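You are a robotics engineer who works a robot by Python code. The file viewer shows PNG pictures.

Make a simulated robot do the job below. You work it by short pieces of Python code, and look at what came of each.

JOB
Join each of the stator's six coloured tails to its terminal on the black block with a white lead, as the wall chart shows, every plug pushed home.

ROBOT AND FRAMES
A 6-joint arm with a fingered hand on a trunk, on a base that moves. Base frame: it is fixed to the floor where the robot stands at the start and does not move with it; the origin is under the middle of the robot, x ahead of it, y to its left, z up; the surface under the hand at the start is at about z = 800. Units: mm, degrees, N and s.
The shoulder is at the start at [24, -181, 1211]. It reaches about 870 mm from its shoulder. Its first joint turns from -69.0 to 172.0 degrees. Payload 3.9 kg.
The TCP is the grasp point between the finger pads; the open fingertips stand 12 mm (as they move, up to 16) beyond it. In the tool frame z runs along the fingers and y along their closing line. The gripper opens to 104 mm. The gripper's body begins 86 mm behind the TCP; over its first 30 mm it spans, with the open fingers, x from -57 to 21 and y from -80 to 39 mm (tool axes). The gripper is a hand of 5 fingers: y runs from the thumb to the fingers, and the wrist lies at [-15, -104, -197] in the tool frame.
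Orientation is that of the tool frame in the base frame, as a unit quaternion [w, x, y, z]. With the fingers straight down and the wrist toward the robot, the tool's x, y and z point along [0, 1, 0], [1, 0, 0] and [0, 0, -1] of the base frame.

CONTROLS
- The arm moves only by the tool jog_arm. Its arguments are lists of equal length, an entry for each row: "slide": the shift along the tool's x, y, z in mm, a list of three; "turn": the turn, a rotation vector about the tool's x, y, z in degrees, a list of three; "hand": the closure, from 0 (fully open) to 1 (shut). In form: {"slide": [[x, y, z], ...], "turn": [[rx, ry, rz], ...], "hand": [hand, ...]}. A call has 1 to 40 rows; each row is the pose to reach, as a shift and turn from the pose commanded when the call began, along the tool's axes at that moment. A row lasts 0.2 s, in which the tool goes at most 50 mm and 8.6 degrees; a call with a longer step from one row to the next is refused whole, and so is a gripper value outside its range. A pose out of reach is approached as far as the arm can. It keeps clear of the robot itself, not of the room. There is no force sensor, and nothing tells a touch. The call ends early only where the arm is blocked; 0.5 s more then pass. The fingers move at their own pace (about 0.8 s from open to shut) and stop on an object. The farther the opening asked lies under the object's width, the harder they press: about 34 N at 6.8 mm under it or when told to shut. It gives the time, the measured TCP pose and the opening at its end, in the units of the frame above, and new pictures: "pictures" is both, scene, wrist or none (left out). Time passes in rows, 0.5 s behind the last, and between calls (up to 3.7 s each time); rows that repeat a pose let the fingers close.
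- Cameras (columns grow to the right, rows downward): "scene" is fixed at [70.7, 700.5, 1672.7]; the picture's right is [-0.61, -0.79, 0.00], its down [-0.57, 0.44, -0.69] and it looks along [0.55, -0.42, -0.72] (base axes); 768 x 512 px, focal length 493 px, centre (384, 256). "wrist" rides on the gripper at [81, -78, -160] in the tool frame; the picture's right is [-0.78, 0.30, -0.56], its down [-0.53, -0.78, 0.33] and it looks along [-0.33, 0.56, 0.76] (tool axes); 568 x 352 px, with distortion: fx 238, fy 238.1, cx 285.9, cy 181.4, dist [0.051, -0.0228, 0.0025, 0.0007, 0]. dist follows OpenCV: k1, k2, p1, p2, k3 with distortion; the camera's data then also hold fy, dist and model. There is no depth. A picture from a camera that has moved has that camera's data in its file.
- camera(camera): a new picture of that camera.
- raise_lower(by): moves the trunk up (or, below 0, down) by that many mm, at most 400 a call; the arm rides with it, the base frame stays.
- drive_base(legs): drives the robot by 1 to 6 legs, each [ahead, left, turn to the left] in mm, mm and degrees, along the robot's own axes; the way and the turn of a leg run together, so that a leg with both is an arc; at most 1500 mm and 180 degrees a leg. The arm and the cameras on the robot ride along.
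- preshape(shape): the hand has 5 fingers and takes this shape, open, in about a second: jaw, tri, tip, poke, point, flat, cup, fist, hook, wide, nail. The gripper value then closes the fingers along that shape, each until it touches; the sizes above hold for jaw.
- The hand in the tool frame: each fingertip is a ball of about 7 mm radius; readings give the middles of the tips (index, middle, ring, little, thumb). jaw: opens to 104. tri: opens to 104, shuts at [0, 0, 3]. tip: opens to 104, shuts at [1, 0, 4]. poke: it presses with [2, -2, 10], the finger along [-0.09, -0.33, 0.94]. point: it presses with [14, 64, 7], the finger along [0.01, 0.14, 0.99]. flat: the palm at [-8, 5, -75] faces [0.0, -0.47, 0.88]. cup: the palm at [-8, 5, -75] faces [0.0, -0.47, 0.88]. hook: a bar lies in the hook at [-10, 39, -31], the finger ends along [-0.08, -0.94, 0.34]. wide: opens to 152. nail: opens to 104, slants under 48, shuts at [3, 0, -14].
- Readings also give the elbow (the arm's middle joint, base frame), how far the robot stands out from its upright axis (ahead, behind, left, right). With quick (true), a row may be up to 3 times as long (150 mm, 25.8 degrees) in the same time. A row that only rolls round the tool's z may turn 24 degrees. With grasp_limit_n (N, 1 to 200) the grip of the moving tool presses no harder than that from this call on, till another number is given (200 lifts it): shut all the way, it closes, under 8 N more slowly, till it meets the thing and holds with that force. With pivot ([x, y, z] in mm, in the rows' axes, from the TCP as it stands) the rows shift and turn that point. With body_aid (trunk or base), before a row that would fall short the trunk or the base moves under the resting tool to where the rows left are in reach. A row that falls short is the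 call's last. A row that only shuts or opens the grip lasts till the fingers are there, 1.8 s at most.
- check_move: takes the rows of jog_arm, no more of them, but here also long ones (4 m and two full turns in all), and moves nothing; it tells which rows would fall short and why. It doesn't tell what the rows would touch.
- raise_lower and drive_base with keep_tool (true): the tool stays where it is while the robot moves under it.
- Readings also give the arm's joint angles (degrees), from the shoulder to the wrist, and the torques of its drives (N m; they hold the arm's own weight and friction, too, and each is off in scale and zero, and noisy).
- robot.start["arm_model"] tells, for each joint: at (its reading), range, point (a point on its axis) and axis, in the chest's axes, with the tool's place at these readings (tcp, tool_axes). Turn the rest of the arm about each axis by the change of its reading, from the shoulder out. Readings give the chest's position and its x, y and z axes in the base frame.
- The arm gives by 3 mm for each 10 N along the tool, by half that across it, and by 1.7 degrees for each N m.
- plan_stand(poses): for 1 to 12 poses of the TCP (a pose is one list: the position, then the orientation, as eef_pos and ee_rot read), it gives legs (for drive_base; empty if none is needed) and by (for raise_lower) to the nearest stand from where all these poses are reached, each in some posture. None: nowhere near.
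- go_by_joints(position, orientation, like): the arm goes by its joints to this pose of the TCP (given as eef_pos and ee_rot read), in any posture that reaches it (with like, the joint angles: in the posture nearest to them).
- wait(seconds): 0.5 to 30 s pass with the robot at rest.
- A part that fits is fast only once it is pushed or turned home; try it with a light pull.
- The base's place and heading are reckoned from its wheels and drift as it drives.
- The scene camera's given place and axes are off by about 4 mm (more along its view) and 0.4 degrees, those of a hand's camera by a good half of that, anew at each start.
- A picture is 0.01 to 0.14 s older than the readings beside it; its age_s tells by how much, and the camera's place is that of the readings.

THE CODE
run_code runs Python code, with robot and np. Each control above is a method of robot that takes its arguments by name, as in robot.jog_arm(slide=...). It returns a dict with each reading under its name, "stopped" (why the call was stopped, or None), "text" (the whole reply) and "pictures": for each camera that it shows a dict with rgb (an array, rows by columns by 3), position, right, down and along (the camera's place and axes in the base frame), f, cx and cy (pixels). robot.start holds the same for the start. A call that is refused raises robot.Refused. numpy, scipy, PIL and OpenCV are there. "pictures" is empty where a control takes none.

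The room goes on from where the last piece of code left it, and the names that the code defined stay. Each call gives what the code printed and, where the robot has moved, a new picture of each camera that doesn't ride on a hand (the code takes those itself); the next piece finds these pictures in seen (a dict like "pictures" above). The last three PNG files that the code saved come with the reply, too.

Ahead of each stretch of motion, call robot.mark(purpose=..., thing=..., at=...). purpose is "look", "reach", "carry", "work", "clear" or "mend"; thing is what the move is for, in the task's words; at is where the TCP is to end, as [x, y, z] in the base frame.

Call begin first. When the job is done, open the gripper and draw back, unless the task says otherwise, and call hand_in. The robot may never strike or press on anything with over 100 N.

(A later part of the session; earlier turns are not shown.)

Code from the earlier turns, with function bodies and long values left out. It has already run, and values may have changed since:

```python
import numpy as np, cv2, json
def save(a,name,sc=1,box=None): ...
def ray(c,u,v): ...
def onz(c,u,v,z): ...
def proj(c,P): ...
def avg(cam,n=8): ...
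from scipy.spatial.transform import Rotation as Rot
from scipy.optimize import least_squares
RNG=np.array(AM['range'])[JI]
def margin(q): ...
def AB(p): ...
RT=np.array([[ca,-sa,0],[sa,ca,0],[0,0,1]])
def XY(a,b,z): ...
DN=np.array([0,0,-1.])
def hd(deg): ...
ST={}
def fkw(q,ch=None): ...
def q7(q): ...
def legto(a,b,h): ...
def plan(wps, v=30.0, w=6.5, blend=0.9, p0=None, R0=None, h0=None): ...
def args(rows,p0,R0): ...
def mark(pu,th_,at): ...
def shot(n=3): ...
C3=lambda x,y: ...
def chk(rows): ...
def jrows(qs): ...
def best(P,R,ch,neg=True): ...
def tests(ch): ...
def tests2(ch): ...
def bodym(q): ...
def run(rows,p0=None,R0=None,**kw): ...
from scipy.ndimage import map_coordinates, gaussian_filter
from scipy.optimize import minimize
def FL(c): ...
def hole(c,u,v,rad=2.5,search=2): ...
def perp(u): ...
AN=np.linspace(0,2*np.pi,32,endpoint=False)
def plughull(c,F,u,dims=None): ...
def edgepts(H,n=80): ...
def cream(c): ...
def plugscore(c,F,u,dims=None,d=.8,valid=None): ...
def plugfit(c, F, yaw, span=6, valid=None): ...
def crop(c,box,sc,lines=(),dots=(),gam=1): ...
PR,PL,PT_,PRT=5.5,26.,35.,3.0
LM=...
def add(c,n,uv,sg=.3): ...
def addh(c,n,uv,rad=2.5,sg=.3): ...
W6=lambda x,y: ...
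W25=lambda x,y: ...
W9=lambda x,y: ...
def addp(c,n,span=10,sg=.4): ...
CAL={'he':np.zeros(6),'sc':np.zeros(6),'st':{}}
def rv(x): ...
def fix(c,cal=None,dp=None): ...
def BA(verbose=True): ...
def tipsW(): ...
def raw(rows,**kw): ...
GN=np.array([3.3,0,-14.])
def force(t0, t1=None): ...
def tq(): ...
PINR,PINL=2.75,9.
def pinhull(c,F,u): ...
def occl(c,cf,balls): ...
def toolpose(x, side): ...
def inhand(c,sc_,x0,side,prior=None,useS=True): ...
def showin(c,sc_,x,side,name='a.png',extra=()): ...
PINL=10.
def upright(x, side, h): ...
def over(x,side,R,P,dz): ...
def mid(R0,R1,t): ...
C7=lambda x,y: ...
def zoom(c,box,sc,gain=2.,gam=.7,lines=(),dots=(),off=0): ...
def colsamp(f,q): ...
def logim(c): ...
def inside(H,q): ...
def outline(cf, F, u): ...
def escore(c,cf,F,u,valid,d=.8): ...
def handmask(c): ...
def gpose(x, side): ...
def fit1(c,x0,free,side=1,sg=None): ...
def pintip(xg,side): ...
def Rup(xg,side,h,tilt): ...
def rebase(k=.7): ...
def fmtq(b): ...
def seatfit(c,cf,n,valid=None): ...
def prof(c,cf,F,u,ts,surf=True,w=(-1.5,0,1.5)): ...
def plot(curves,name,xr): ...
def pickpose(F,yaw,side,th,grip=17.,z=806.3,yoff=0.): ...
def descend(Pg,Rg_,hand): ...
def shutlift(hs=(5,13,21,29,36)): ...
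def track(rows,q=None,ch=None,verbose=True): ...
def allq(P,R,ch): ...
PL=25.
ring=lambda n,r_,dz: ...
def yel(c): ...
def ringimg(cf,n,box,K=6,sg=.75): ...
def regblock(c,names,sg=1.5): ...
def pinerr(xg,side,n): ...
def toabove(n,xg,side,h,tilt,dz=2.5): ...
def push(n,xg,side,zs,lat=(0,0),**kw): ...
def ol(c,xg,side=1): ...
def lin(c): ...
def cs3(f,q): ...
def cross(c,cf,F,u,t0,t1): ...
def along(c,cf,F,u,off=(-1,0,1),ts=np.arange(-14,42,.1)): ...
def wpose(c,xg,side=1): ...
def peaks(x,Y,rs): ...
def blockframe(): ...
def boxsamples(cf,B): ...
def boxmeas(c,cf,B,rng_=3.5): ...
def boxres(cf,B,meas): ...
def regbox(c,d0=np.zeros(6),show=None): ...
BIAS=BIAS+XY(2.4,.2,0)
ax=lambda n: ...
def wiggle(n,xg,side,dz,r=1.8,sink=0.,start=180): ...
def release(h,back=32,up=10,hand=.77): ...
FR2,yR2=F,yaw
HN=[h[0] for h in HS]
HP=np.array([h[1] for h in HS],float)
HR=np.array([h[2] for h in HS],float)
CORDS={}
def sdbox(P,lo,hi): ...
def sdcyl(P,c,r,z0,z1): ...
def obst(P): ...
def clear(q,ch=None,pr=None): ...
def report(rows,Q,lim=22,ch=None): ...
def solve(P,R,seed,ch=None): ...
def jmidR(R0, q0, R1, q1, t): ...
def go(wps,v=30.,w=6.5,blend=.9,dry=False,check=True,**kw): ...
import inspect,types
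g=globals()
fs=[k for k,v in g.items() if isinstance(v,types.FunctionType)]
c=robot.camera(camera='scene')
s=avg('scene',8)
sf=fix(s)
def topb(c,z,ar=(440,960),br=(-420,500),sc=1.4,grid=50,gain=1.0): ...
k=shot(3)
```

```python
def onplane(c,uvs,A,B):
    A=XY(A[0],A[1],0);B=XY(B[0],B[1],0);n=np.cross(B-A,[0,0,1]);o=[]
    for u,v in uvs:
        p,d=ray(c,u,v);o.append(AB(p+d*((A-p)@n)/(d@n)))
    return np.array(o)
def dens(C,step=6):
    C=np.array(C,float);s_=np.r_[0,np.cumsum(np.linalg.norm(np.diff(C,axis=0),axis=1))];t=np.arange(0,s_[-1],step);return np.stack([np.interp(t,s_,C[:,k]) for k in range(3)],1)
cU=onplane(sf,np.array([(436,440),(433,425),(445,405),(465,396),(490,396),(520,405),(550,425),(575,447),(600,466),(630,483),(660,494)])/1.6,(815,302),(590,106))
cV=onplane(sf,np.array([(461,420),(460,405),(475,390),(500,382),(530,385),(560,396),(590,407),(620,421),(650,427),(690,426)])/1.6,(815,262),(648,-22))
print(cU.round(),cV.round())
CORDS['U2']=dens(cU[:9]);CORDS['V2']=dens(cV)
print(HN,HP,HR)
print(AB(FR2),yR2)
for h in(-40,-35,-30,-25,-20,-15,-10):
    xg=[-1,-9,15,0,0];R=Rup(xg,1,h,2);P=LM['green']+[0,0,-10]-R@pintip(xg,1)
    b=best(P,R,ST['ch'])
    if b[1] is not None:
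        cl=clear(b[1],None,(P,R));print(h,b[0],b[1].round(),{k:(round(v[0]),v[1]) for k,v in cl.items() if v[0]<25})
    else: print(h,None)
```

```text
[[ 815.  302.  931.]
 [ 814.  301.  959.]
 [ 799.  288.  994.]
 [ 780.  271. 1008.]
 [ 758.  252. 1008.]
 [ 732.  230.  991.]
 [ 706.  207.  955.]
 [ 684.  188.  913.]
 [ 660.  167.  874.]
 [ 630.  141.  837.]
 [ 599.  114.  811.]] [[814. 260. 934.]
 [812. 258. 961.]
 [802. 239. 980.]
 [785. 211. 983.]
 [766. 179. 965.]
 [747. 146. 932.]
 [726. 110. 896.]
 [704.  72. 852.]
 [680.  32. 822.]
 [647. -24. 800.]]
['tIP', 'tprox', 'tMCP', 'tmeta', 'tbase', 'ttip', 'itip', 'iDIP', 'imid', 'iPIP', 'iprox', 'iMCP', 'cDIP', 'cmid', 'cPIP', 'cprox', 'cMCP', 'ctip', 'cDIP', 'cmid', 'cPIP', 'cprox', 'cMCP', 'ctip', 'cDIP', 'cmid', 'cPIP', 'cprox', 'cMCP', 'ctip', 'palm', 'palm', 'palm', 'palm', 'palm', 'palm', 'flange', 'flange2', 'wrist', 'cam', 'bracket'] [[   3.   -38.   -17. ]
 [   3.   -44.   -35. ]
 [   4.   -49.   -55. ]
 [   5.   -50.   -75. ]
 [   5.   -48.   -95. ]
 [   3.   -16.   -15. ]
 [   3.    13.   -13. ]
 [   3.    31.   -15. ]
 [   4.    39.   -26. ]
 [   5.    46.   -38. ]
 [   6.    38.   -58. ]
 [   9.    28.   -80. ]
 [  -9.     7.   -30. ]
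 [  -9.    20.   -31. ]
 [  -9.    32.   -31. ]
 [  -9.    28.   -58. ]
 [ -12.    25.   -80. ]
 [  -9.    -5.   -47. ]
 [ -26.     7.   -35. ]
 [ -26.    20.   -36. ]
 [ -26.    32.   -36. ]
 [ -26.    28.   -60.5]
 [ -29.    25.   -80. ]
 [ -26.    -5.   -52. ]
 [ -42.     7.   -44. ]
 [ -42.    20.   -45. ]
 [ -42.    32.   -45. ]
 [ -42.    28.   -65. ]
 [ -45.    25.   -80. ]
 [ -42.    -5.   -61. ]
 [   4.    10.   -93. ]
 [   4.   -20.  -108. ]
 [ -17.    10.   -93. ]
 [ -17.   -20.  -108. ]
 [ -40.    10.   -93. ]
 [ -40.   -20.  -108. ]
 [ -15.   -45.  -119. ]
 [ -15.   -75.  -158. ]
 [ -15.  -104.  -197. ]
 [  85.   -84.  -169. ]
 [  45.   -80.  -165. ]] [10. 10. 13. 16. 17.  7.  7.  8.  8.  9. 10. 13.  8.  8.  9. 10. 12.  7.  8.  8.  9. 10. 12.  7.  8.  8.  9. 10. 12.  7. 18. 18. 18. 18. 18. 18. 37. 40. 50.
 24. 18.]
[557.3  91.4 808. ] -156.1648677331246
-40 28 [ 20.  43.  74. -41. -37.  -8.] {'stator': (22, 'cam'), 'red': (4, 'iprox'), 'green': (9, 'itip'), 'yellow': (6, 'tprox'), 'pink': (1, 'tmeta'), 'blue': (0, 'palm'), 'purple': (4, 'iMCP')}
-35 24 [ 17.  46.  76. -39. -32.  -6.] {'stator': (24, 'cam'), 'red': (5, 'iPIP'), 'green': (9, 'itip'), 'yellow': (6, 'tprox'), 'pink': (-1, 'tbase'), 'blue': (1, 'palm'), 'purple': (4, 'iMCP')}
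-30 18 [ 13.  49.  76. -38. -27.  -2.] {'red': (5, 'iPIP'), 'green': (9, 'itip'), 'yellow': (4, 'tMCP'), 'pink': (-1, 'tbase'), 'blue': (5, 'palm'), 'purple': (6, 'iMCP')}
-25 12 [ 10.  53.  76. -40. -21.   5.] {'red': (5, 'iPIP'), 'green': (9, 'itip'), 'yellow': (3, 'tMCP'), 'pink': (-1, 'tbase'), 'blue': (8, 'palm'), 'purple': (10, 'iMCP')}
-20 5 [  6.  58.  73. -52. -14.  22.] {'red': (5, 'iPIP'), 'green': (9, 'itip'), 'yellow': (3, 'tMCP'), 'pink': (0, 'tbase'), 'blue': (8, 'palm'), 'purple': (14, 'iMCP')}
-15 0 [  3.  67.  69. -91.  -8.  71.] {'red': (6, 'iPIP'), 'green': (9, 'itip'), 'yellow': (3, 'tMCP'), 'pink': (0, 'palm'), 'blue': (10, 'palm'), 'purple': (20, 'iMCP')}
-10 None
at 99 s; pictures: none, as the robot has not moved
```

```python
def jpath(q0,q1,via,n=41):
    # cubic Bezier in joint space, via: offsets of the two control points
    t=np.linspace(0,1,n)[:,None];c1=q0+(q1-q0)/3+via[:6];c2=q0+2*(q1-q0)/3+via[6:]
    return (1-t)**3*q0+3*(1-t)**2*t*c1+3*(1-t)*t*t*c2+t**3*q1
def jplan(q0,q1,want=35.,ch=None,skip=(),extra=None,d0=None,d1=None,x0=None,verbose=True):
    ch=ch or ST['ch'];n=25;t=np.linspace(0,1,n)
    c0=clear(q0,ch);c1=clear(q1,ch);keys=[k for k in c0 if k not in skip]
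    def res(v):
        Q=jpath(q0,q1,v,n);PR_=[fkw(q,ch) for q in Q];P=np.array([p for p,R in PR_]);r=[v*.04]
        s0=np.linalg.norm(P-P[0],axis=1);s1=np.linalg.norm(P-P[-1],axis=1)
        r.append(np.diff(P,axis=0).ravel()*.05)
        for i,(q,pr) in enumerate(zip(Q[1:-1],PR_[1:-1]),1):
            c=clear(q,ch,pr)
            r.append([.5*max(0,min(want,c0[k][0]+.4*s0[i],c1[k][0]+.4*s1[i])-c[k][0]) for k in keys]+[max(0,min(14,abs(q0[4]),abs(q1[4]))-abs(q[4])),max(0,q[1]-max(74,q0[1],q1[1])),max(0,min(6,bodym(q0),bodym(q1))-bodym(q)),max(0,min(8,margin(q0).min(),margin(q1).min())-margin(q).min()),max(0,min(25,q0[2],q1[2])-q[2])])
            if extra:r.append(np.atleast_1d(extra(q,pr,t[i])))
        for d,i,j in((d0,1,0),(d1,-1,-2)):
            if d is not None:e=P[i]-P[j];r.append(8*(e/np.linalg.norm(e)-np.array(d)/np.linalg.norm(d)))
        return np.concatenate(r)
    sol=least_squares(res,np.zeros(12) if x0 is None else x0,max_nfev=40,diff_step=None,x_scale=10.)
    if verbose:print('via',sol.x.round(),'cost',round(sol.cost,1))
    return jpath(q0,q1,sol.x,201)
def timed(Q,h0,h1,v=36.,w=7.,jq=14.,ch=None,hs=(0,1)):
    PR_=[fkw(q,ch) for q in Q];ds=[0]
    for i in range(1,len(Q)):
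        ds.append(max(np.linalg.norm(PR_[i][0]-PR_[i-1][0])/v,np.degrees(Rot.from_matrix(PR_[i-1][1].T@PR_[i][1]).magnitude())/w,np.abs(Q[i]-Q[i-1]).max()/jq))
    s_=np.cumsum(ds);n=int(np.ceil(s_[-1]+2.5));tt=np.linspace(0,n,n*20+1);vel=np.minimum(1,np.minimum(tt,n-tt)/2.5);S=np.cumsum(vel);S=S/S[-1]*s_[-1]
    rows=[]
    for i in range(1,n+1):
        q=np.array([np.interp(S[20*i],s_,Q[:,k]) for k in range(6)]);p,R=fkw(q,ch);rows.append((p,R,float(np.interp(i/n,hs,[h0,h1]))))
    return rows
def gorows(rows,dry=False,**kw):
    p0,R0=ST['cp'],ST['cR'];Q,ok=track(rows);report(rows,Q,lim=30)
    rr=rows if len(rows)<=40 else rows[1::2]+rows[-1:]
    tx=robot.check_move(**args(rr,p0,R0))['text'];short='would fall short:' in tx
    if short or dry:print(tx[:600])
    if dry:return Q
    if short or not ok:raise RuntimeError('path not ok')
    return run(rows,p0,R0,**kw)
for u in(-165,-173):
  for th in(15,20):
    Gc=FR2-17*hd(yR2);Pg,Rg_=pickpose(Gc+17*hd(u),u,1,th,grip=17);print(u,th,allq(Pg+[0,0,14],Rg_,ST['ch']))
u=-171;Pg,Rg_=pickpose(Gc+17*hd(u),u,1,20,grip=17)
qh=solve(Pg+[0,0,16],Rg_,[9,61,81,100,-89,-64]);print(qh,{k:(round(v[0]),v[1]) for k,v in clear(qh).items() if v[0]<40})
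q0=solve(ST['cp'],ST['cR'],ST['q']);print(q0,{k:(round(v[0]),v[1]) for k,v in clear(q0).items() if v[0]<40})
import time;t_=time.time()
Qp=jplan(q0,qh,d1=DN);print(time.time()-t_)
rows=timed(Qp,.77,.8);Q=gorows(rows,dry=True)
for (p,R,h),q in list(zip(rows,Q))[::2]:print(AB(p).round(),q.round())
```

```text
-165 15 [[9, 62, 82, 101, -89, -63]]
-165 20 [[15, 58, 77, 97, -97, -61]]
-173 15 [[3, 67, 86, 106, -79, -57]]
-173 20 [[9, 62, 80, 103, -88, -56]]
[ 10.7  61.2  79.5 101.8 -90.3 -56.7] {'bench': (12, 'itip'), 'stator': (37, 'flange2'), 'pink': (40, 'wrist'), 'cord U2': (30, 'cMCP')}
[ 34.3   9.4  65.3 -70.6 -35.7 -11.9] {}
via [ 24. -36.  33.  13. -71.  -5. -19.  44.  65.  41. -23.  -9.] cost 22.9
27.430251121520996
rows 26 err 0 maxstep 9.7 margin 16.0 body 21.4 3 min|q6| 37.0 minq4 66.0 end [ 10.7  61.2  79.5 101.8 -90.3 -56.7]
  near: {'bench': (12, 'itip', 25), 'cord U2': (30, 'cMCP', 24)}
every row is in reach
fingertips at the last pose, as now bent (base frame): [[530.0, 244.0, 821.0], [558.0, 231.0, 850.0], [577.0, 235.0, 852.0], [589.0, 238.0, 853.0], [545.0, 208.0, 822.0]]
[775. 324. 966.] [ 34.   9.  66. -70. -37. -12.]
[766. 310. 973.] [ 36.   8.  70. -62. -46. -14.]
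[749. 295. 969.] [ 37.   7.  76. -50. -58. -18.]
[729. 283. 954.] [ 37.   8.  83. -35. -71. -21.]
[706. 273. 938.] [ 36.  13.  92. -17. -82. -26.]
[684. 257. 926.] [ 33.  20.  99.   2. -91. -31.]
[663. 234. 918.] [ 29.  29. 105.  20. -96. -36.]
[640. 207. 909.] [ 24.  39. 109.  37. -99. -40.]
[614. 177. 897.] [ 19.  49. 111.  54. -99. -44.]
[586. 141. 882.] [ 14.  59. 110.  72. -98. -48.]
[568. 110. 862.] [ 10.  65. 101.  89. -94. -53.]
[569.  98. 837.] [  9.  65.  90.  98. -92. -55.]
[571.  98. 812.] [ 10.  62.  81. 101. -90. -57.]
at 99 s; pictures: scene
```

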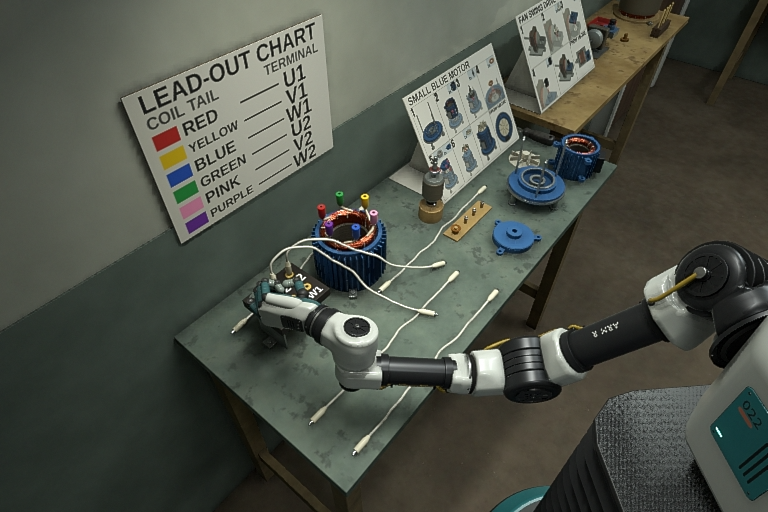

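```python
mark('reach','free plug of the white lead on U2',Pg)
gorows(rows,grasp_limit_n=5)
k=shot(4);kf=fix(k);F,yaw,sc=plugfit(kf,FR2,yR2,span=6);print(AB(F),yaw,sc)
uv=proj(kf,F)[0];b=[int(uv[0])-60,int(uv[1])-45,int(uv[0])+60,int(uv[1])+45]
save(k['rgb'],'a.png',sc=2);save(zoom(k,b,8,gain=1.5,lines=[plughull(kf,F,hd(yaw)),pinhull(kf,F,hd(yaw))]),'b.png')
```

```text
rows 26 err 0 maxstep 9.7 margin 16.0 body 21.4 3 min|q6| 37.0 minq4 66.0 end [ 10.7  61.2  79.5 101.8 -90.3 -56.7]
  near: {'bench': (12, 'itip', 25), 'cord U2': (30, 'cMCP', 24)}
t 105.4 stopped None pos [535.9, 225.7, 806.7] AB [573.1  98.4 806.7] gap 21.8 tips [1.6, 17.6, -13.7] [2.0, -19.0, -14.7] 
  q [9.9, 61.7, 0.0, 80.4, 102.3, -89.4, -56.2] tq [6.59, 16.0, 0.53, 3.25, 0.34, 0.18, -0.03] chest [-49.7, 162.1, 1192.3]
  miss [ 1.7  0.8 -1.3] [-0.   0.1 -0.2]
[556.1  91.4 808. ] -149.43582038366162 67.677505
at 105 s; pictures: scene, a.png, b.png
```

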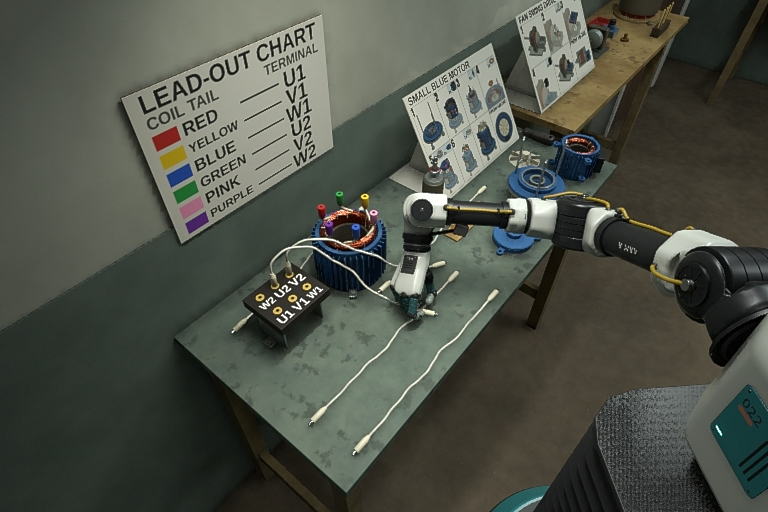

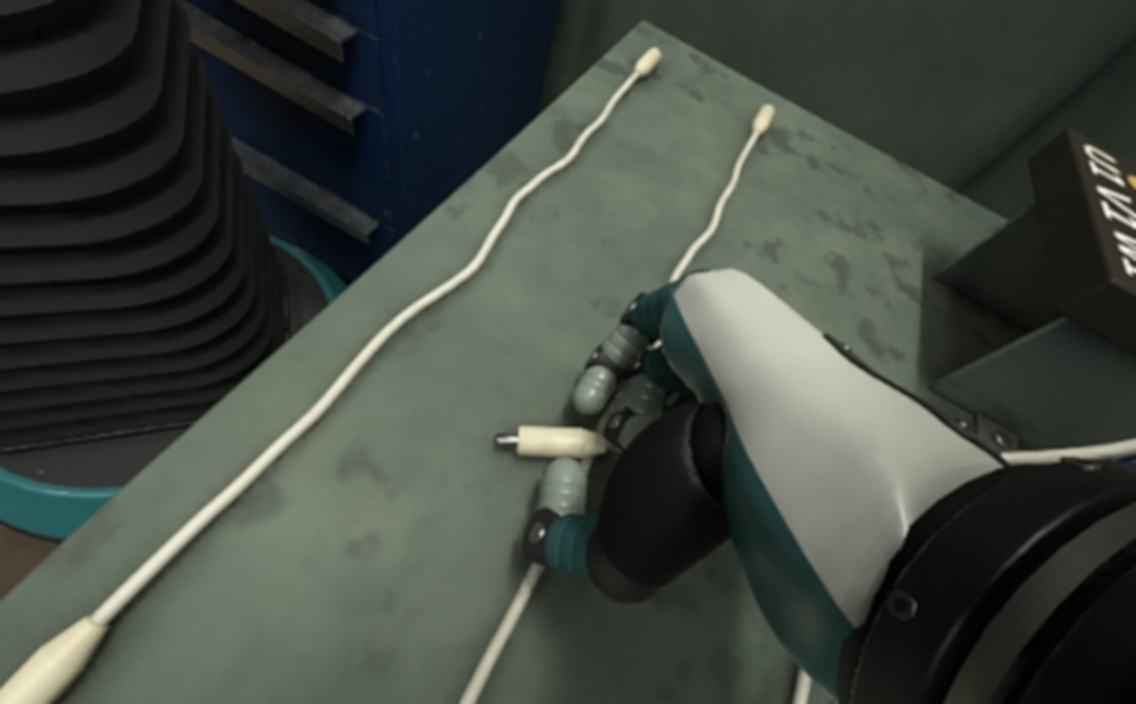

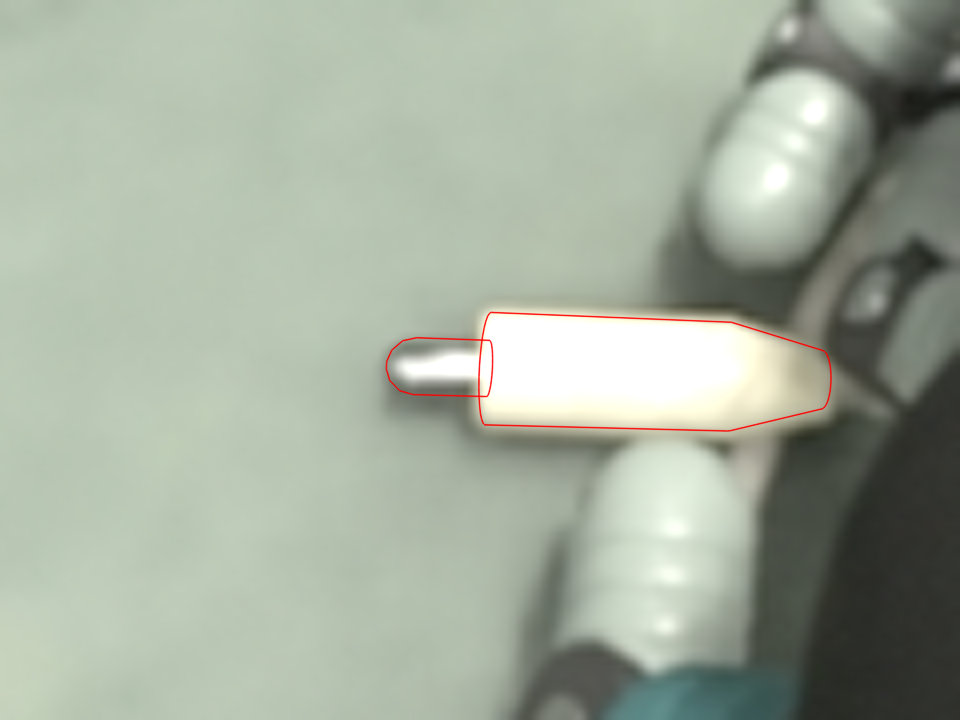

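```python
def plugfit2(cams,F,yaw,pitch=0.,sgz=1.):
    F=np.array(F,float)
    def P(x):
        u=hd(yaw+x[3])*np.cos(np.radians(pitch+x[4]))+DN*np.sin(np.radians(pitch+x[4]));return F+x[:3],u
    def f(x,d):
        F_,u=P(x);return -sum(plugscore(c,F_,u,d=d,valid=v) for c,v in cams)+.5*(x[2]/sgz)**2
    x=np.zeros(5)
    for d in(1.3,.8):x=minimize(f,x,args=(d,),method='Nelder-Mead',options=dict(initial_simplex=x+np.vstack([np.zeros(5),np.diag([1,1,.5,3,3.])]),xatol=.02,fatol=.01)).x
    F_,u=P(x);print('F',AB(F_),'yaw',round(yaw+x[3],1),'pitch',round(pitch+x[4],1),'score',round(-f(x,.8),1));return F_,u,yaw+x[3]
F2,u2,y2=plugfit2([(kf,None),(sf,None)],F,-153,4)
print('grip pt',AB(F2-17*u2))
for uv in [(540,570),(520,605),(495,650),(470,700),(585,465),(655,347),(676,277)]:print(AB(onz(kf,uv[0]/2,uv[1]/2,804.3)))
for u in(-168,-172,-176):
  for gr in(15,17):
    Gc=F2-gr*u2;Pg,Rg_=pickpose(Gc+17*hd(u),u,1,20,grip=17);print(u,gr,'tIP',AB(Pg+Rg_@[3,-41,-17]),'ttip',AB(Pg+Rg_@[2,-19,-14.7]),'iDIP',AB(Pg+Rg_@[3,35,-15]),allq(Pg,Rg_,ST['ch']))
save(topb(kf,804.3,ar=(520,640),br=(0,200),sc=5,grid=20),'a.png')
```

```text
F [556.2  91.2 808.8] yaw -151.8 pitch 4.9 score 177.6
grip pt [571.2  99.2 810.3]
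[586.9  54.7 804.3]
[586.   41.9 804.3]
[585.2  27.2 804.3]
[585.1  12.9 804.3]
[584.5  98.  804.3]
[589.  171.  804.3]
[582.3 222.1 804.3]
-168 15 tIP [579.2  58.5 809. ] ttip [574.8  80.  806.5] iDIP [562.7 132.7 807.1] [[13, 58, 78, 98, -94, -60]]
-168 17 tIP [581.   59.4 809. ] ttip [576.5  81.  806.5] iDIP [564.5 133.6 807.1] [[13, 57, 77, 97, -94, -60]]
-172 15 tIP [576.4  57.9 809. ] ttip [573.5  79.7 806.5] iDIP [565.1 133.  807.1] [[10, 60, 79, 100, -89, -57]]
-172 17 tIP [578.2  58.8 809. ] ttip [575.2  80.6 806.5] iDIP [566.9 134.  807.1] [[10, 59, 79, 100, -89, -57]]
-176 15 tIP [573.6  57.5 809. ] ttip [572.2  79.4 806.5] iDIP [567.6 133.3 807.1] [[6, 62, 81, 103, -84, -54]]
-176 17 tIP [575.3  58.4 809. ] ttip [573.9  80.4 806.5] iDIP [569.3 134.2 807.1] [[7, 62, 81, 103, -84, -54]]
at 105 s; pictures: a.png
```

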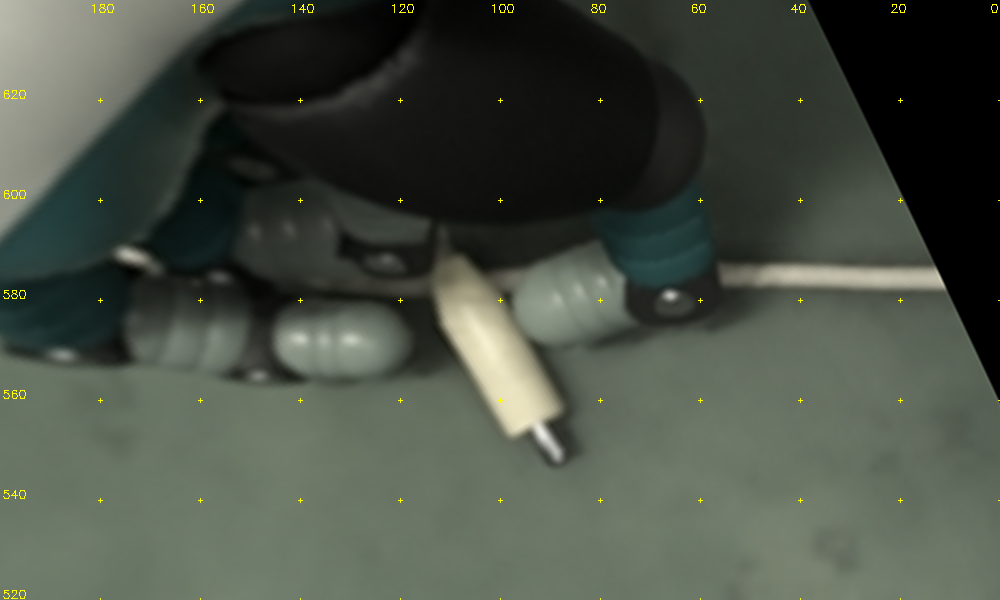

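```python
Gc=F2-17.5*u2
Pg,Rg_=pickpose(Gc+17*hd(-162),-162,1,17,grip=17,z=806.8);Pa,Ra=pickpose(Gc+17*hd(-171),-171,1,18,grip=17,z=808.3)
print({k_:(round(v[0]),v[1]) for k_,v in clear(solve(Pg,Rg_,ST['q'])).items() if v[0]<40})
t0=tq();off=ST['cp']-ST['p'];dRo=ST['cR']@ST['R'].T
raw([(Pa+off+[0,0,8],dRo@Ra,.8),(Pa+off+[0,0,3],dRo@Ra,.8),(Pa+off,dRo@Ra,.8),((Pa+Pg)/2+off,dRo@mid(Ra,Rg_,.5),.8),(Pg+off,dRo@Rg_,.8)])
print('F',force(t0),'G',AB(ST['p']+ST['R']@GN),AB(Gc))
k=shot(3);kf=fix(k);uv=proj(kf,F2)[0];b=[int(uv[0])-50,int(uv[1])-50,int(uv[0])+80,int(uv[1])+90]
save(zoom(k,b,6,gain=1.3,lines=[plughull(kf,F2,u2),pinhull(kf,F2,u2)]),'b.png')
```

```text
{'bench': (-3, 'itip'), 'stator': (27, 'wrist'), 'pink': (28, 'wrist'), 'cord U2': (31, 'palm')}
t 106.8 stopped None pos [531.6, 224.5, 793.0] AB [568.6  98.2 793. ] gap 20.8 tips [1.6, 17.6, -13.7] [3.0, -18.7, -15.1] 
  q [13.2, 57.4, 0.0, 79.0, 96.3, -95.6, -64.6] tq [7.13, 14.51, 0.82, 2.88, 0.02, 0.11, -0.13] chest [-50.0, 162.5, 1192.3]
  miss [-0.  -0.6 -0.8] [-0.2  0.1  0. ]
F [-0.2  0.1  2. ] G [569.6  98.5 807.4] [571.6  99.5 810.3]
at 107 s; pictures: scene, b.png
```

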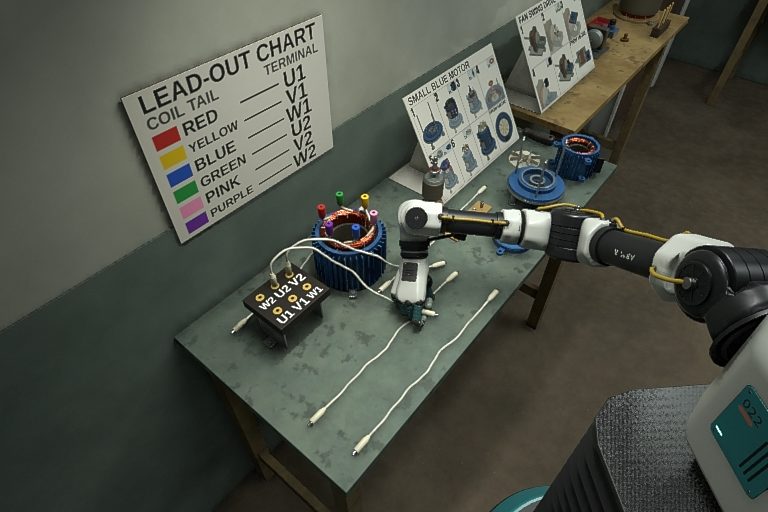

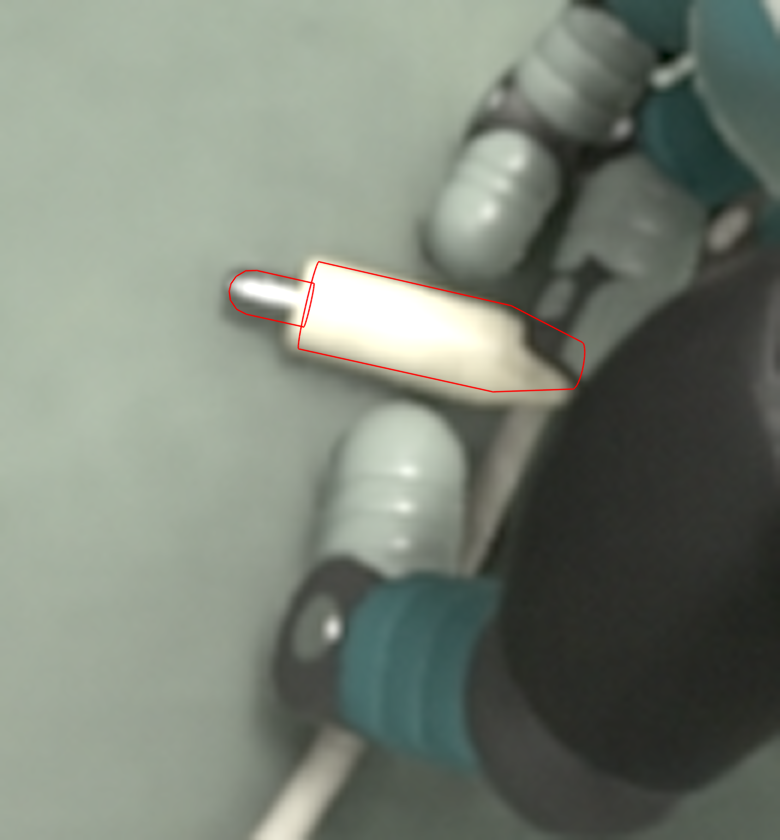

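```python
mark('carry','white lead plug to the green tail',LM['green']+[0,0,20])
p1=ST['cp']+[0,0,-.6]
raw([(p1,None,1.)],grasp_limit_n=5);k0=shot(2)
raw([(p1+[0,0,z],None,1.) for z in(5,13,21,29,37)])
k=shot(4);xg,sc=fit1(k,[-1,-10,17,0,-3],range(5),sg=np.array([1.5,3,4,12,10]));print(xg,sc)
b=[225,175,345,275]
save(np.hstack([zoom(k0,b,6,gain=1.2),zoom(k,b,6,gain=1.2,lines=ol(k,xg))]),'b.png')
```

```text
t 108.2 stopped None pos [532.9, 225.4, 792.8] AB [570.1  98.8 792.8] gap 6.4 tips [4.4, 9.1, -13.7] [1.6, -13.0, -15.1] 
  q [13.4, 57.2, 0.0, 78.9, 96.1, -95.8, -64.5] tq [6.81, 15.11, 0.83, 3.4, 0.19, 0.27, -0.05] chest [-50.1, 162.2, 1192.3]
  miss [ 1.3  0.3 -0.4] [-0.2  0.1  0. ]
t 109.6 stopped None pos [532.8, 224.9, 828.7] AB [569.9  98.3 828.7] gap 6.1 tips [4.4, 9.1, -13.7] [1.6, -13.0, -15.1] 
  q [12.3, 62.4, 0.0, 83.2, 101.7, -95.0, -60.9] tq [7.25, 15.38, 0.93, 2.82, 0.36, 0.12, -0.02] chest [-49.8, 162.1, 1192.3]
  miss [ 1.2 -0.2 -1.5] [-0.2  0.1  0. ]
[ -0.4 -11.9  17.8   0.  -14.8] 67.08823264761396
at 110 s; pictures: scene, b.png
```

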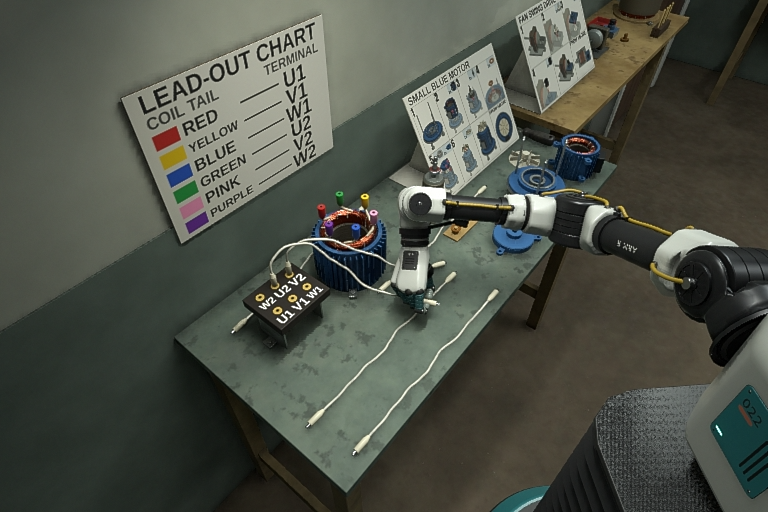

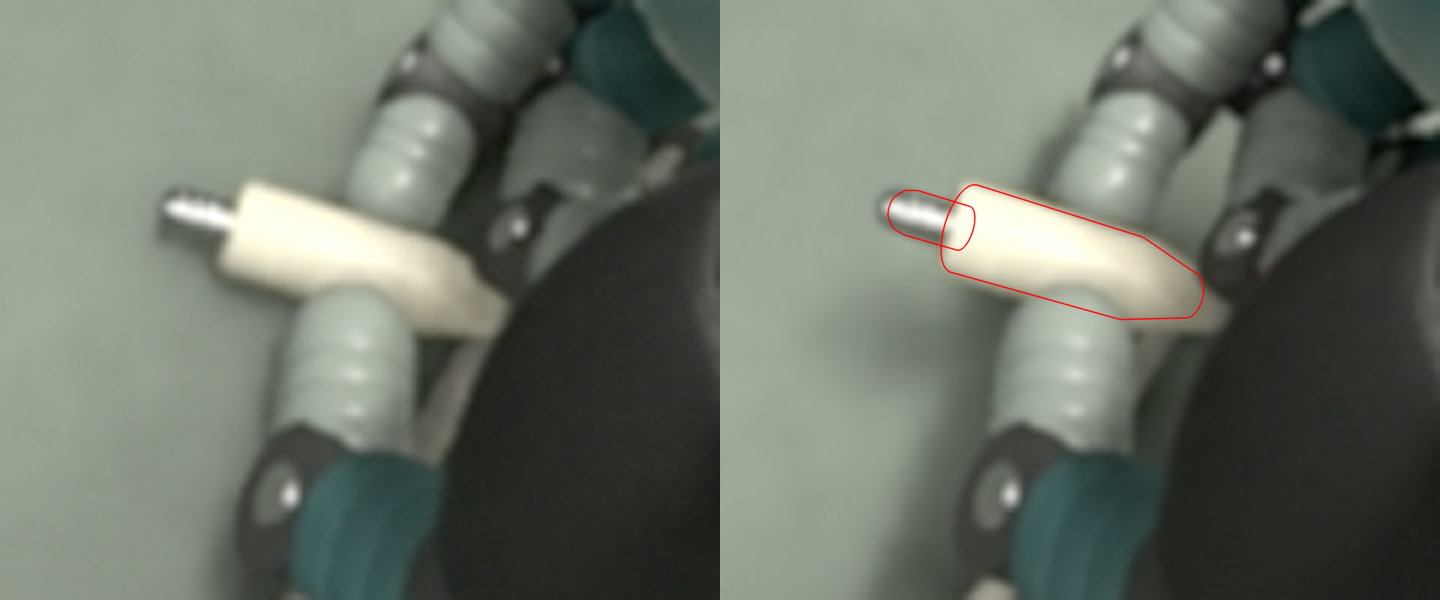

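```python
s2=avg('scene',10);s2f=fix(s2)
m=handmask(k);kf=fix(k)
for pit in(0,6,12,18,24):
    x,sc=fit1(k,[-1,-12,18,pit,-8],[0,1,2,4],sg=np.array([1.5,3,4,12,10]));F,u=wpose(k,x);print(pit,x,round(sc,1),AB(F),AB(u*100))
x,sc=fit1(k,[-1,-12,18,15,-5],range(5),sg=np.array([1.5,3,4,12,10]));print(x,sc)
F,u=wpose(k,x);F0,u0=wpose(k,xg)
bs=[405,280,450,320]
save(np.hstack([zoom(s2,bs,15,gain=1.1),zoom(s2,bs,15,gain=1.1,lines=[plughull(s2f,F,u),pinhull(s2f,F,u)])]),'a.png')
save(np.hstack([zoom(k,b,6,gain=1.),zoom(k,b,6,gain=1.,lines=ol(k,x))]),'b.png')
```

```text
0 [ -0.7 -12.6  18.2   0.  -14.8] 67.8 [556.4  88.3 846.8] [-79.7 -53.2  28.5]
6 [ -0.4 -11.8  17.1   6.   -9.8] 64.7 [555.8  90.2 844.1] [-86.5 -46.4  19. ]
12 [ -0.1 -11.1  16.8  12.   -7. ] 64.8 [555.2  91.2 841.7] [-90.1 -42.5   8.9]
18 [ -0.1 -10.9  16.6  18.   -4.3] 64.7 [554.9  92.  839.8] [-92.4 -38.3  -1.5]
24 [ -0.7 -12.3  17.1  24.   -4.5] 63.9 [555.2  91.3 839.3] [-91.5 -38.5 -11.9]
[ -0.2 -11.4  16.7  14.1  -5.9] 64.89996278498577
at 110 s; pictures: a.png, b.png
```

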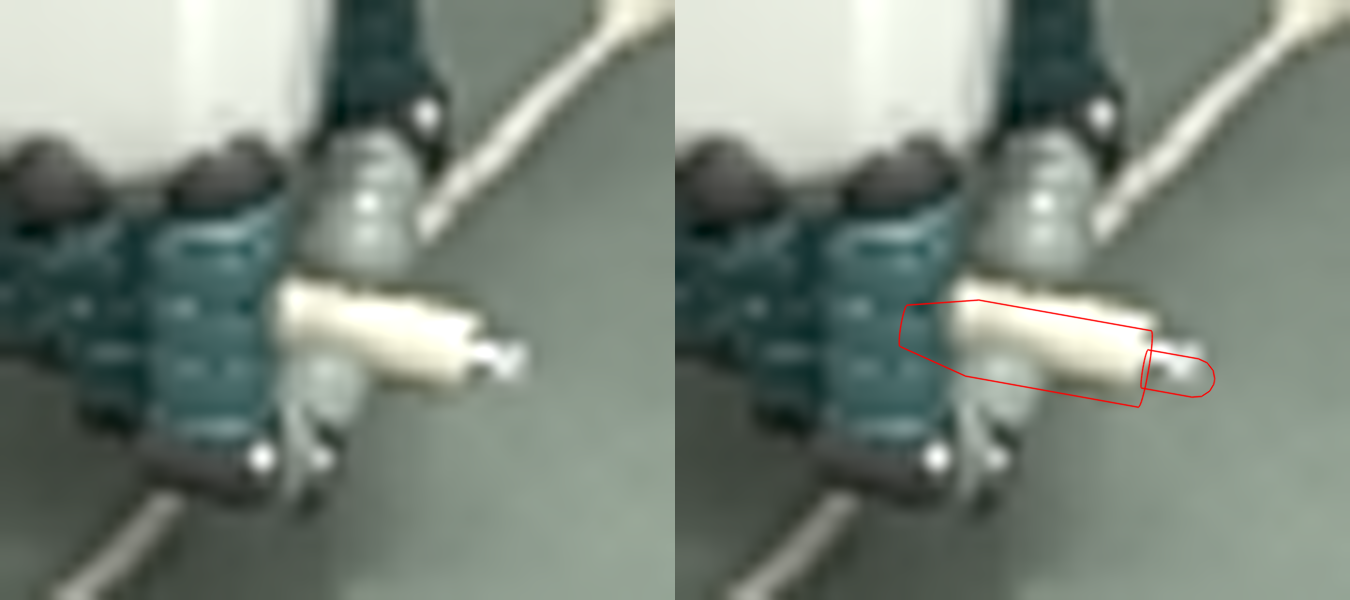

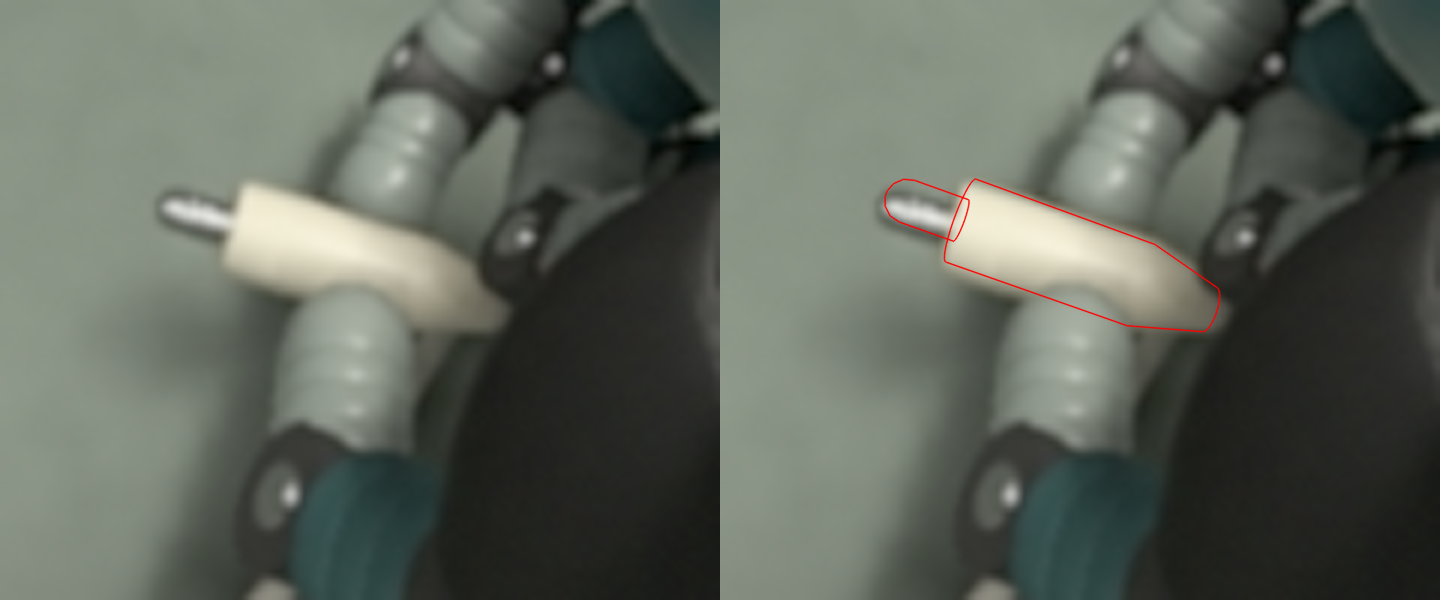

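```python
def ballol(cf,P,r):
    v=P-cf['position'];a,b_=perp(v/np.linalg.norm(v));return proj(cf,P+r*(np.cos(AN)[:,None]*a+np.sin(AN)[:,None]*b_))
def tipol(c,cf,r=7): return [ballol(cf,c['R']@np.array(c['tips'][i])+c['p'],r) for i in(0,4)]
def chroma(c):
    f=FL(c);return np.log(f[...,0]+3)-np.log(f[...,1]+3)
def gz(a,box,sc,lo,hi,lines=()):
    return zoom({'fl':np.repeat(((a-lo)/(hi-lo)*255)[...,None],3,2).astype(np.float32),'rgb':None},box,sc,gain=1,gam=1,lines=lines)
print(PR,PL,PT_,PRT,PINR,PINL)
k=shot(10);kf=fix(k)
s2['R']=k['R'];s2['p']=k['p'];s2['tips']=k['tips']
save(np.hstack([zoom(k,b,6,gain=1.,lines=tipol(k,kf)),gz(gaussian_filter(chroma(k),.5),b,6,-.1,.08,lines=ol(k,x))]),'b.png')
save(zoom(s2,bs,15,gain=1.1,lines=tipol(s2,s2f)),'a.png')
```

```text
5.5 25.0 35.0 3.0 2.75 10.0
at 110 s; pictures: b.png, a.png
```

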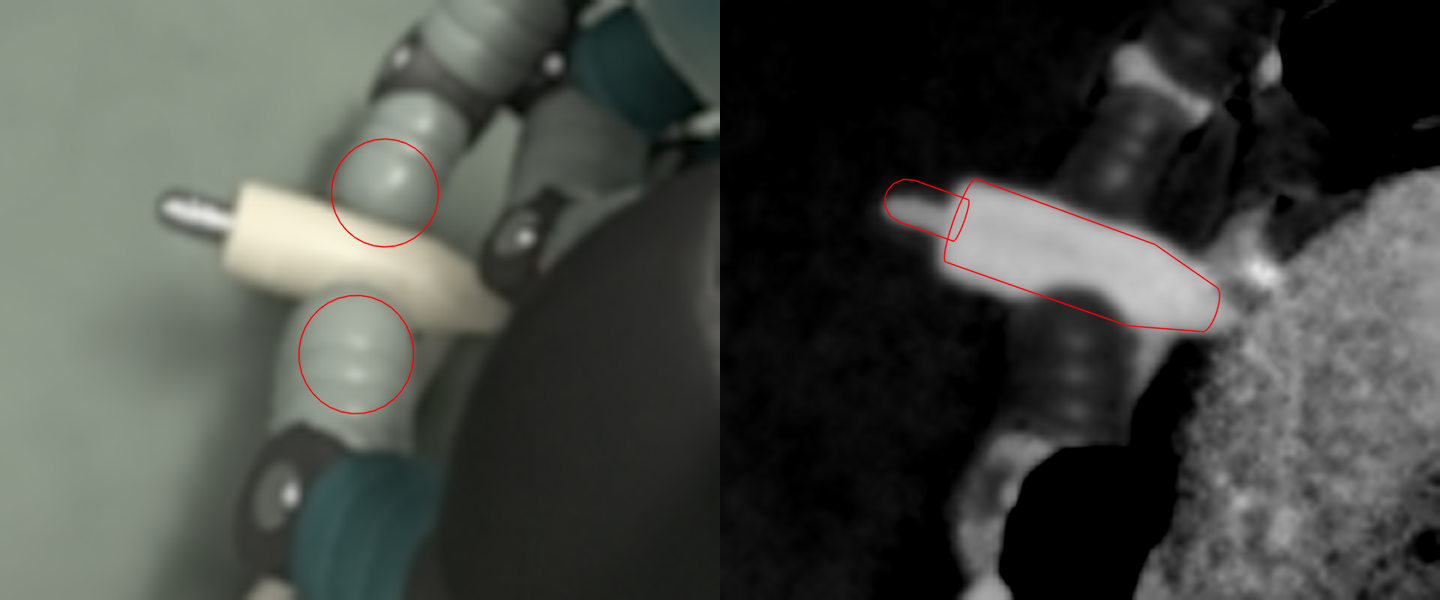

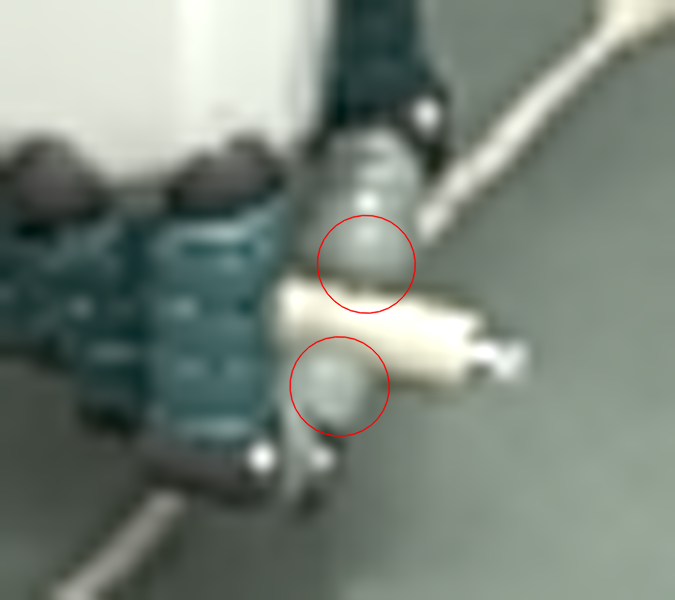

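```python
DIM=dict(R=5.7,L=25.,T=35.,RT=3.,r=2.6,l=10.)
def pixrays(cf,box,K):
    u=(np.arange(box[0]*K,box[2]*K)+.5)/K-.5;v=(np.arange(box[1]*K,box[3]*K)+.5)/K-.5;U,V=np.meshgrid(u,v)
    if 'dist' in cf:
        Km=np.array([[cf['f'],0,cf['cx']],[0,cf['fy'],cf['cy']],[0,0,1.]]);xy=cv2.undistortPoints(np.stack([U,V],-1).reshape(-1,1,2),Km,np.array(cf['dist'],float)).reshape(U.shape+(2,))
    else:xy=np.stack([(U-cf['cx'])/cf['f'],(V-cf['cy'])/cf['f']],-1)
    D=xy[...,:1]*cf['right']+xy[...,1:]*cf['down']+cf['along'];return D/np.linalg.norm(D,axis=-1,keepdims=True)
def cast(o,D,F,u,dm,px):
    # soft coverage of body and pin, across coordinate w, axial coordinate s
    oc=o-F;da=D@u;oa=oc@u;dp=D-da[...,None]*u;op=oc-oa*u;A=(dp*dp).sum(-1);t=-(dp@op)/A
    n=np.cross(D,u)/np.sqrt(A)[...,None];w=n@oc;s0=oa+t*da;k_=np.abs(da)/np.sqrt(A);sa=np.sqrt(A)
    S=lambda d:np.clip(.5+d/px,0,1)
    half=lambda R:np.sqrt(np.maximum(R*R-w*w,0))*k_
    R=dm['R'];Rs=np.interp(s0,[-dm['T'],-dm['L']],[dm['RT'],R]);
    body=S(Rs-np.abs(w))*S((half(R)-s0)*sa)*S((s0+dm['T']+half(dm['RT']))*sa)
    c_=dm['l']-dm['r'];dpin=np.hypot(w,np.maximum(s0-c_,0)*sa);pin=S(dm['r']-dpin)
    vis=da.mean()<0   # the face is seen
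    pin=pin*(S((s0+half(dm['r']))*sa) if vis else (1-body)*(s0>0));body=body*(1-pin) if vis else body
    face=body*S((s0+half(R))*sa)*vis
    return body,pin,face,w,s0,Rs,dpin
class View:
    def __init__(s,c,cf,F,u,valid=None,K=3,psf=.75,smin=-22,pad=4.5):
        s.c,s.cf,s.K,s.psf=c,cf,K,psf;H=np.vstack([plughull(cf,F,u),pinhull(cf,F,u)]);b=np.r_[np.floor(H.min(0))-8,np.ceil(H.max(0))+9].astype(int);b[:2]=np.maximum(b[:2],0);b[2]=min(b[2],c['rgb'].shape[1]);b[3]=min(b[3],c['rgb'].shape[0]);s.b=b
        s.D=pixrays(cf,b,K);s.I=FL(c)[b[1]:b[3],b[0]:b[2]].astype(np.float64);s.px=np.linalg.norm(F-cf['position'])/cf['f']/K
        s.valid=np.ones(s.I.shape[:2]) if valid is None else valid[b[1]:b[3],b[0]:b[2]];s.smin=smin;s.pad=pad;s.set(F,u)
    def dn(s,a):
        a=cv2.GaussianBlur(a.astype(np.float32),(0,0),s.psf*s.K,borderType=cv2.BORDER_REPLICATE);return a[s.K//2::s.K,s.K//2::s.K]
    def set(s,F,u,dm=None):
        body,pin,face,w,s0,Rs,dp=cast(s.cf['position'],s.D,F,u,dm or DIM,s.px);K=s.K
        from scipy.ndimage import distance_transform_edt as edt
        d=edt((body+pin)<.5)[K//2::K,K//2::K]/K;s0=s0[K//2::K,K//2::K];out=((d>2.2)&(s.valid>.5)).astype(np.float64)
        G=lambda a,sg:gaussian_filter(a,sg,mode='nearest');s.B=np.stack([(G(s.I[...,j]*out,1.5)+1e-3*G(s.I[...,j]*out,5))/(G(out,1.5)+1e-3*G(out,5)+1e-12) for j in range(3)],-1)
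        s.m=(d<2.5)&(s.valid>.5)&(s0>s.smin)
    def res(s,F,u,dm=None,img=False):
        dm=dm or DIM;body,pin,face,w,s0,Rs,dp=cast(s.cf['position'],s.D,F,u,dm,s.px);x=np.clip(w/Rs,-1,1);sd=body-face;y=np.clip(w/dm['r'],-1,1);e=np.clip(dp/dm['r'],0,1);z=np.clip(s0/20,-2,0)
        Bb=[s.dn(a) for a in(sd,sd*x,sd*np.sqrt(1-x*x),sd*z,sd*z*x,face+1e-6*body)];Bp=[s.dn(a) for a in(pin,pin*y,pin*e*e,pin*y*e*e,pin*e**4)]
        al=s.dn(body+pin);Y=(s.I-(1-al)[...,None]*s.B)[s.m]
        A=np.stack([a[s.m] for a in Bb],1);P=np.stack([a[s.m] for a in Bp],1)
        col=np.array([1,.96,.81]);M=np.concatenate([np.column_stack([A*col[j],P,(A[:,0]+A[:,5])*(j==0),(A[:,0]+A[:,5])*(j==2)]) for j in range(3)]).reshape(3,len(Y),-1)
        Wm=np.array([[1/3,1/3,1/3],[2.,-2.,0],[0,1.2,-1.2]]);Mw=np.einsum('ij,jnk->ink',Wm,M).reshape(-1,M.shape[2]);Yw=(Wm@Y.T).ravel()
        co=np.linalg.solve(Mw.T@Mw+1e-4*np.eye(M.shape[2]),Mw.T@Yw)
        if img:o=s.I.copy();o[s.m]+=((M@co).T-Y);o[~s.m]*=.6;return o
        return (Mw@co-Yw)/8.
def handmask2(c):
    cf=fix(c);p,R=c['p'],c['R'];W_=lambda x:R@np.array(x,float)+p;t=np.array(c['tips'][4]);i=np.array(c['tips'][0])
    return occl(c,cf,[(W_(t+[0,1,0]),9),(W_(t+[0,-6,-1]),10.5),(W_(i),9.5),(W_([4,-48,-62]),17),(W_([4,-47,-75]),21),(W_([-9,6,-29.5]),10)])
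def fit2(k,x0,s_=None,sg=(1,2.5,5,15,15),smin=-14,fdim=False,ycon=.7,svalid=None,show='b.png'):
    kf=fix(k);x0=np.array(x0,float);F,u=wpose(k,x0);Vw=View(k,kf,F,u,handmask2(k),smin=-26);Vs=View(s_,fix(s_),F,u,svalid,K=5,psf=.55,smin=smin) if s_ is not None else None
    i,t=np.array(k['tips'][0]),np.array(k['tips'][4]);nn=(i-t)/np.linalg.norm(i-t);y=np.r_[x0,0,0,0,DIM['R'],DIM['l'],DIM['r']]
    def dm(y):return dict(DIM,R=y[8],l=y[9],r=y[10])
    def res(y):
        F,u=wpose(k,y[:5]);r=[Vw.res(F,u,dm(y))*.5,(y[:5]-x0)/np.array(sg)*.5,y[5:8]/2.,(y[8:]-[DIM['R'],DIM['l'],DIM['r']])/(.5 if fdim else .02),[(np.array([3,y[0],y[1]])-(i+t)/2)@nn/ycon]]
        if Vs:r.append(Vs.res(F+y[5:8],u,dm(y))*.4)
        return np.concatenate(r)
    st=np.array([.2,.2,.2,.7,.7,.2,.2,.2,.1,.15,.1])
    def jac(y):return np.stack([(res(y+e)-res(y-e))/2/e.sum() for e in np.diag(st)],1)
    for it in range(3):
        sol=least_squares(res,y,jac,loss='soft_l1',max_nfev=8,x_scale=st);y=sol.x;F,u=wpose(k,y[:5]);Vw.set(F,u,dm(y))
        if Vs:Vs.set(F+y[5:8],u,dm(y))
    sd=np.sqrt(np.diag(np.linalg.inv(sol.jac.T@sol.jac)));print('fit',y.round(2).tolist(),'sd',sd[:5].round(1).tolist(),'cost',round(sol.cost,1),'tip',pintip(y[:5],1))
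    if show:
        Z=lambda a,h:cv2.resize(np.clip(a,0,255).astype(np.uint8),None,fx=h/a.shape[0],fy=h/a.shape[0],interpolation=cv2.INTER_CUBIC)[:h]
        L=[Z(Vw.I,300),Z(Vw.res(F,u,dm(y),True),300)]+([Z(Vs.I,300),Z(Vs.res(F+y[5:8],u,dm(y),True),300)] if Vs else []);save(np.hstack(L),show)
    return y
t_=time.time()
y=fit2(k,[-2,-14,17,12,-7],None,fdim=True);y=fit2(k,[-2,-14,17,2,-14],None,fdim=True);y=fit2(k,[-2,-14,17,12,-7],s2,fdim=True);print(time.time()-t_)
```

```text
fit [-1.87, -15.27, 19.16, 18.98, -7.77, -0.0, 0.0, 0.0, 6.02, 9.25, 2.22] sd [0.5, 1.3, 0.5, 1.2, 0.7] cost 70.8 tip [30.3 -5.8 -5.9]
fit [-1.87, -15.28, 19.16, 19.01, -7.77, -0.0, 0.0, 0.0, 6.02, 9.25, 2.22] sd [0.5, 1.3, 0.5, 1.2, 0.7] cost 71.0 tip [30.3 -5.8 -5.9]
fit [-1.98, -15.73, 19.45, 18.01, -8.34, 0.16, 2.8, -1.2, 5.95, 9.11, 2.21] sd [0.4, 1.1, 0.4, 1.0, 0.6] cost 100.1 tip [30.7 -6.3 -6.7]
21.07250142097473
at 110 s; pictures: none, as the robot has not moved
```

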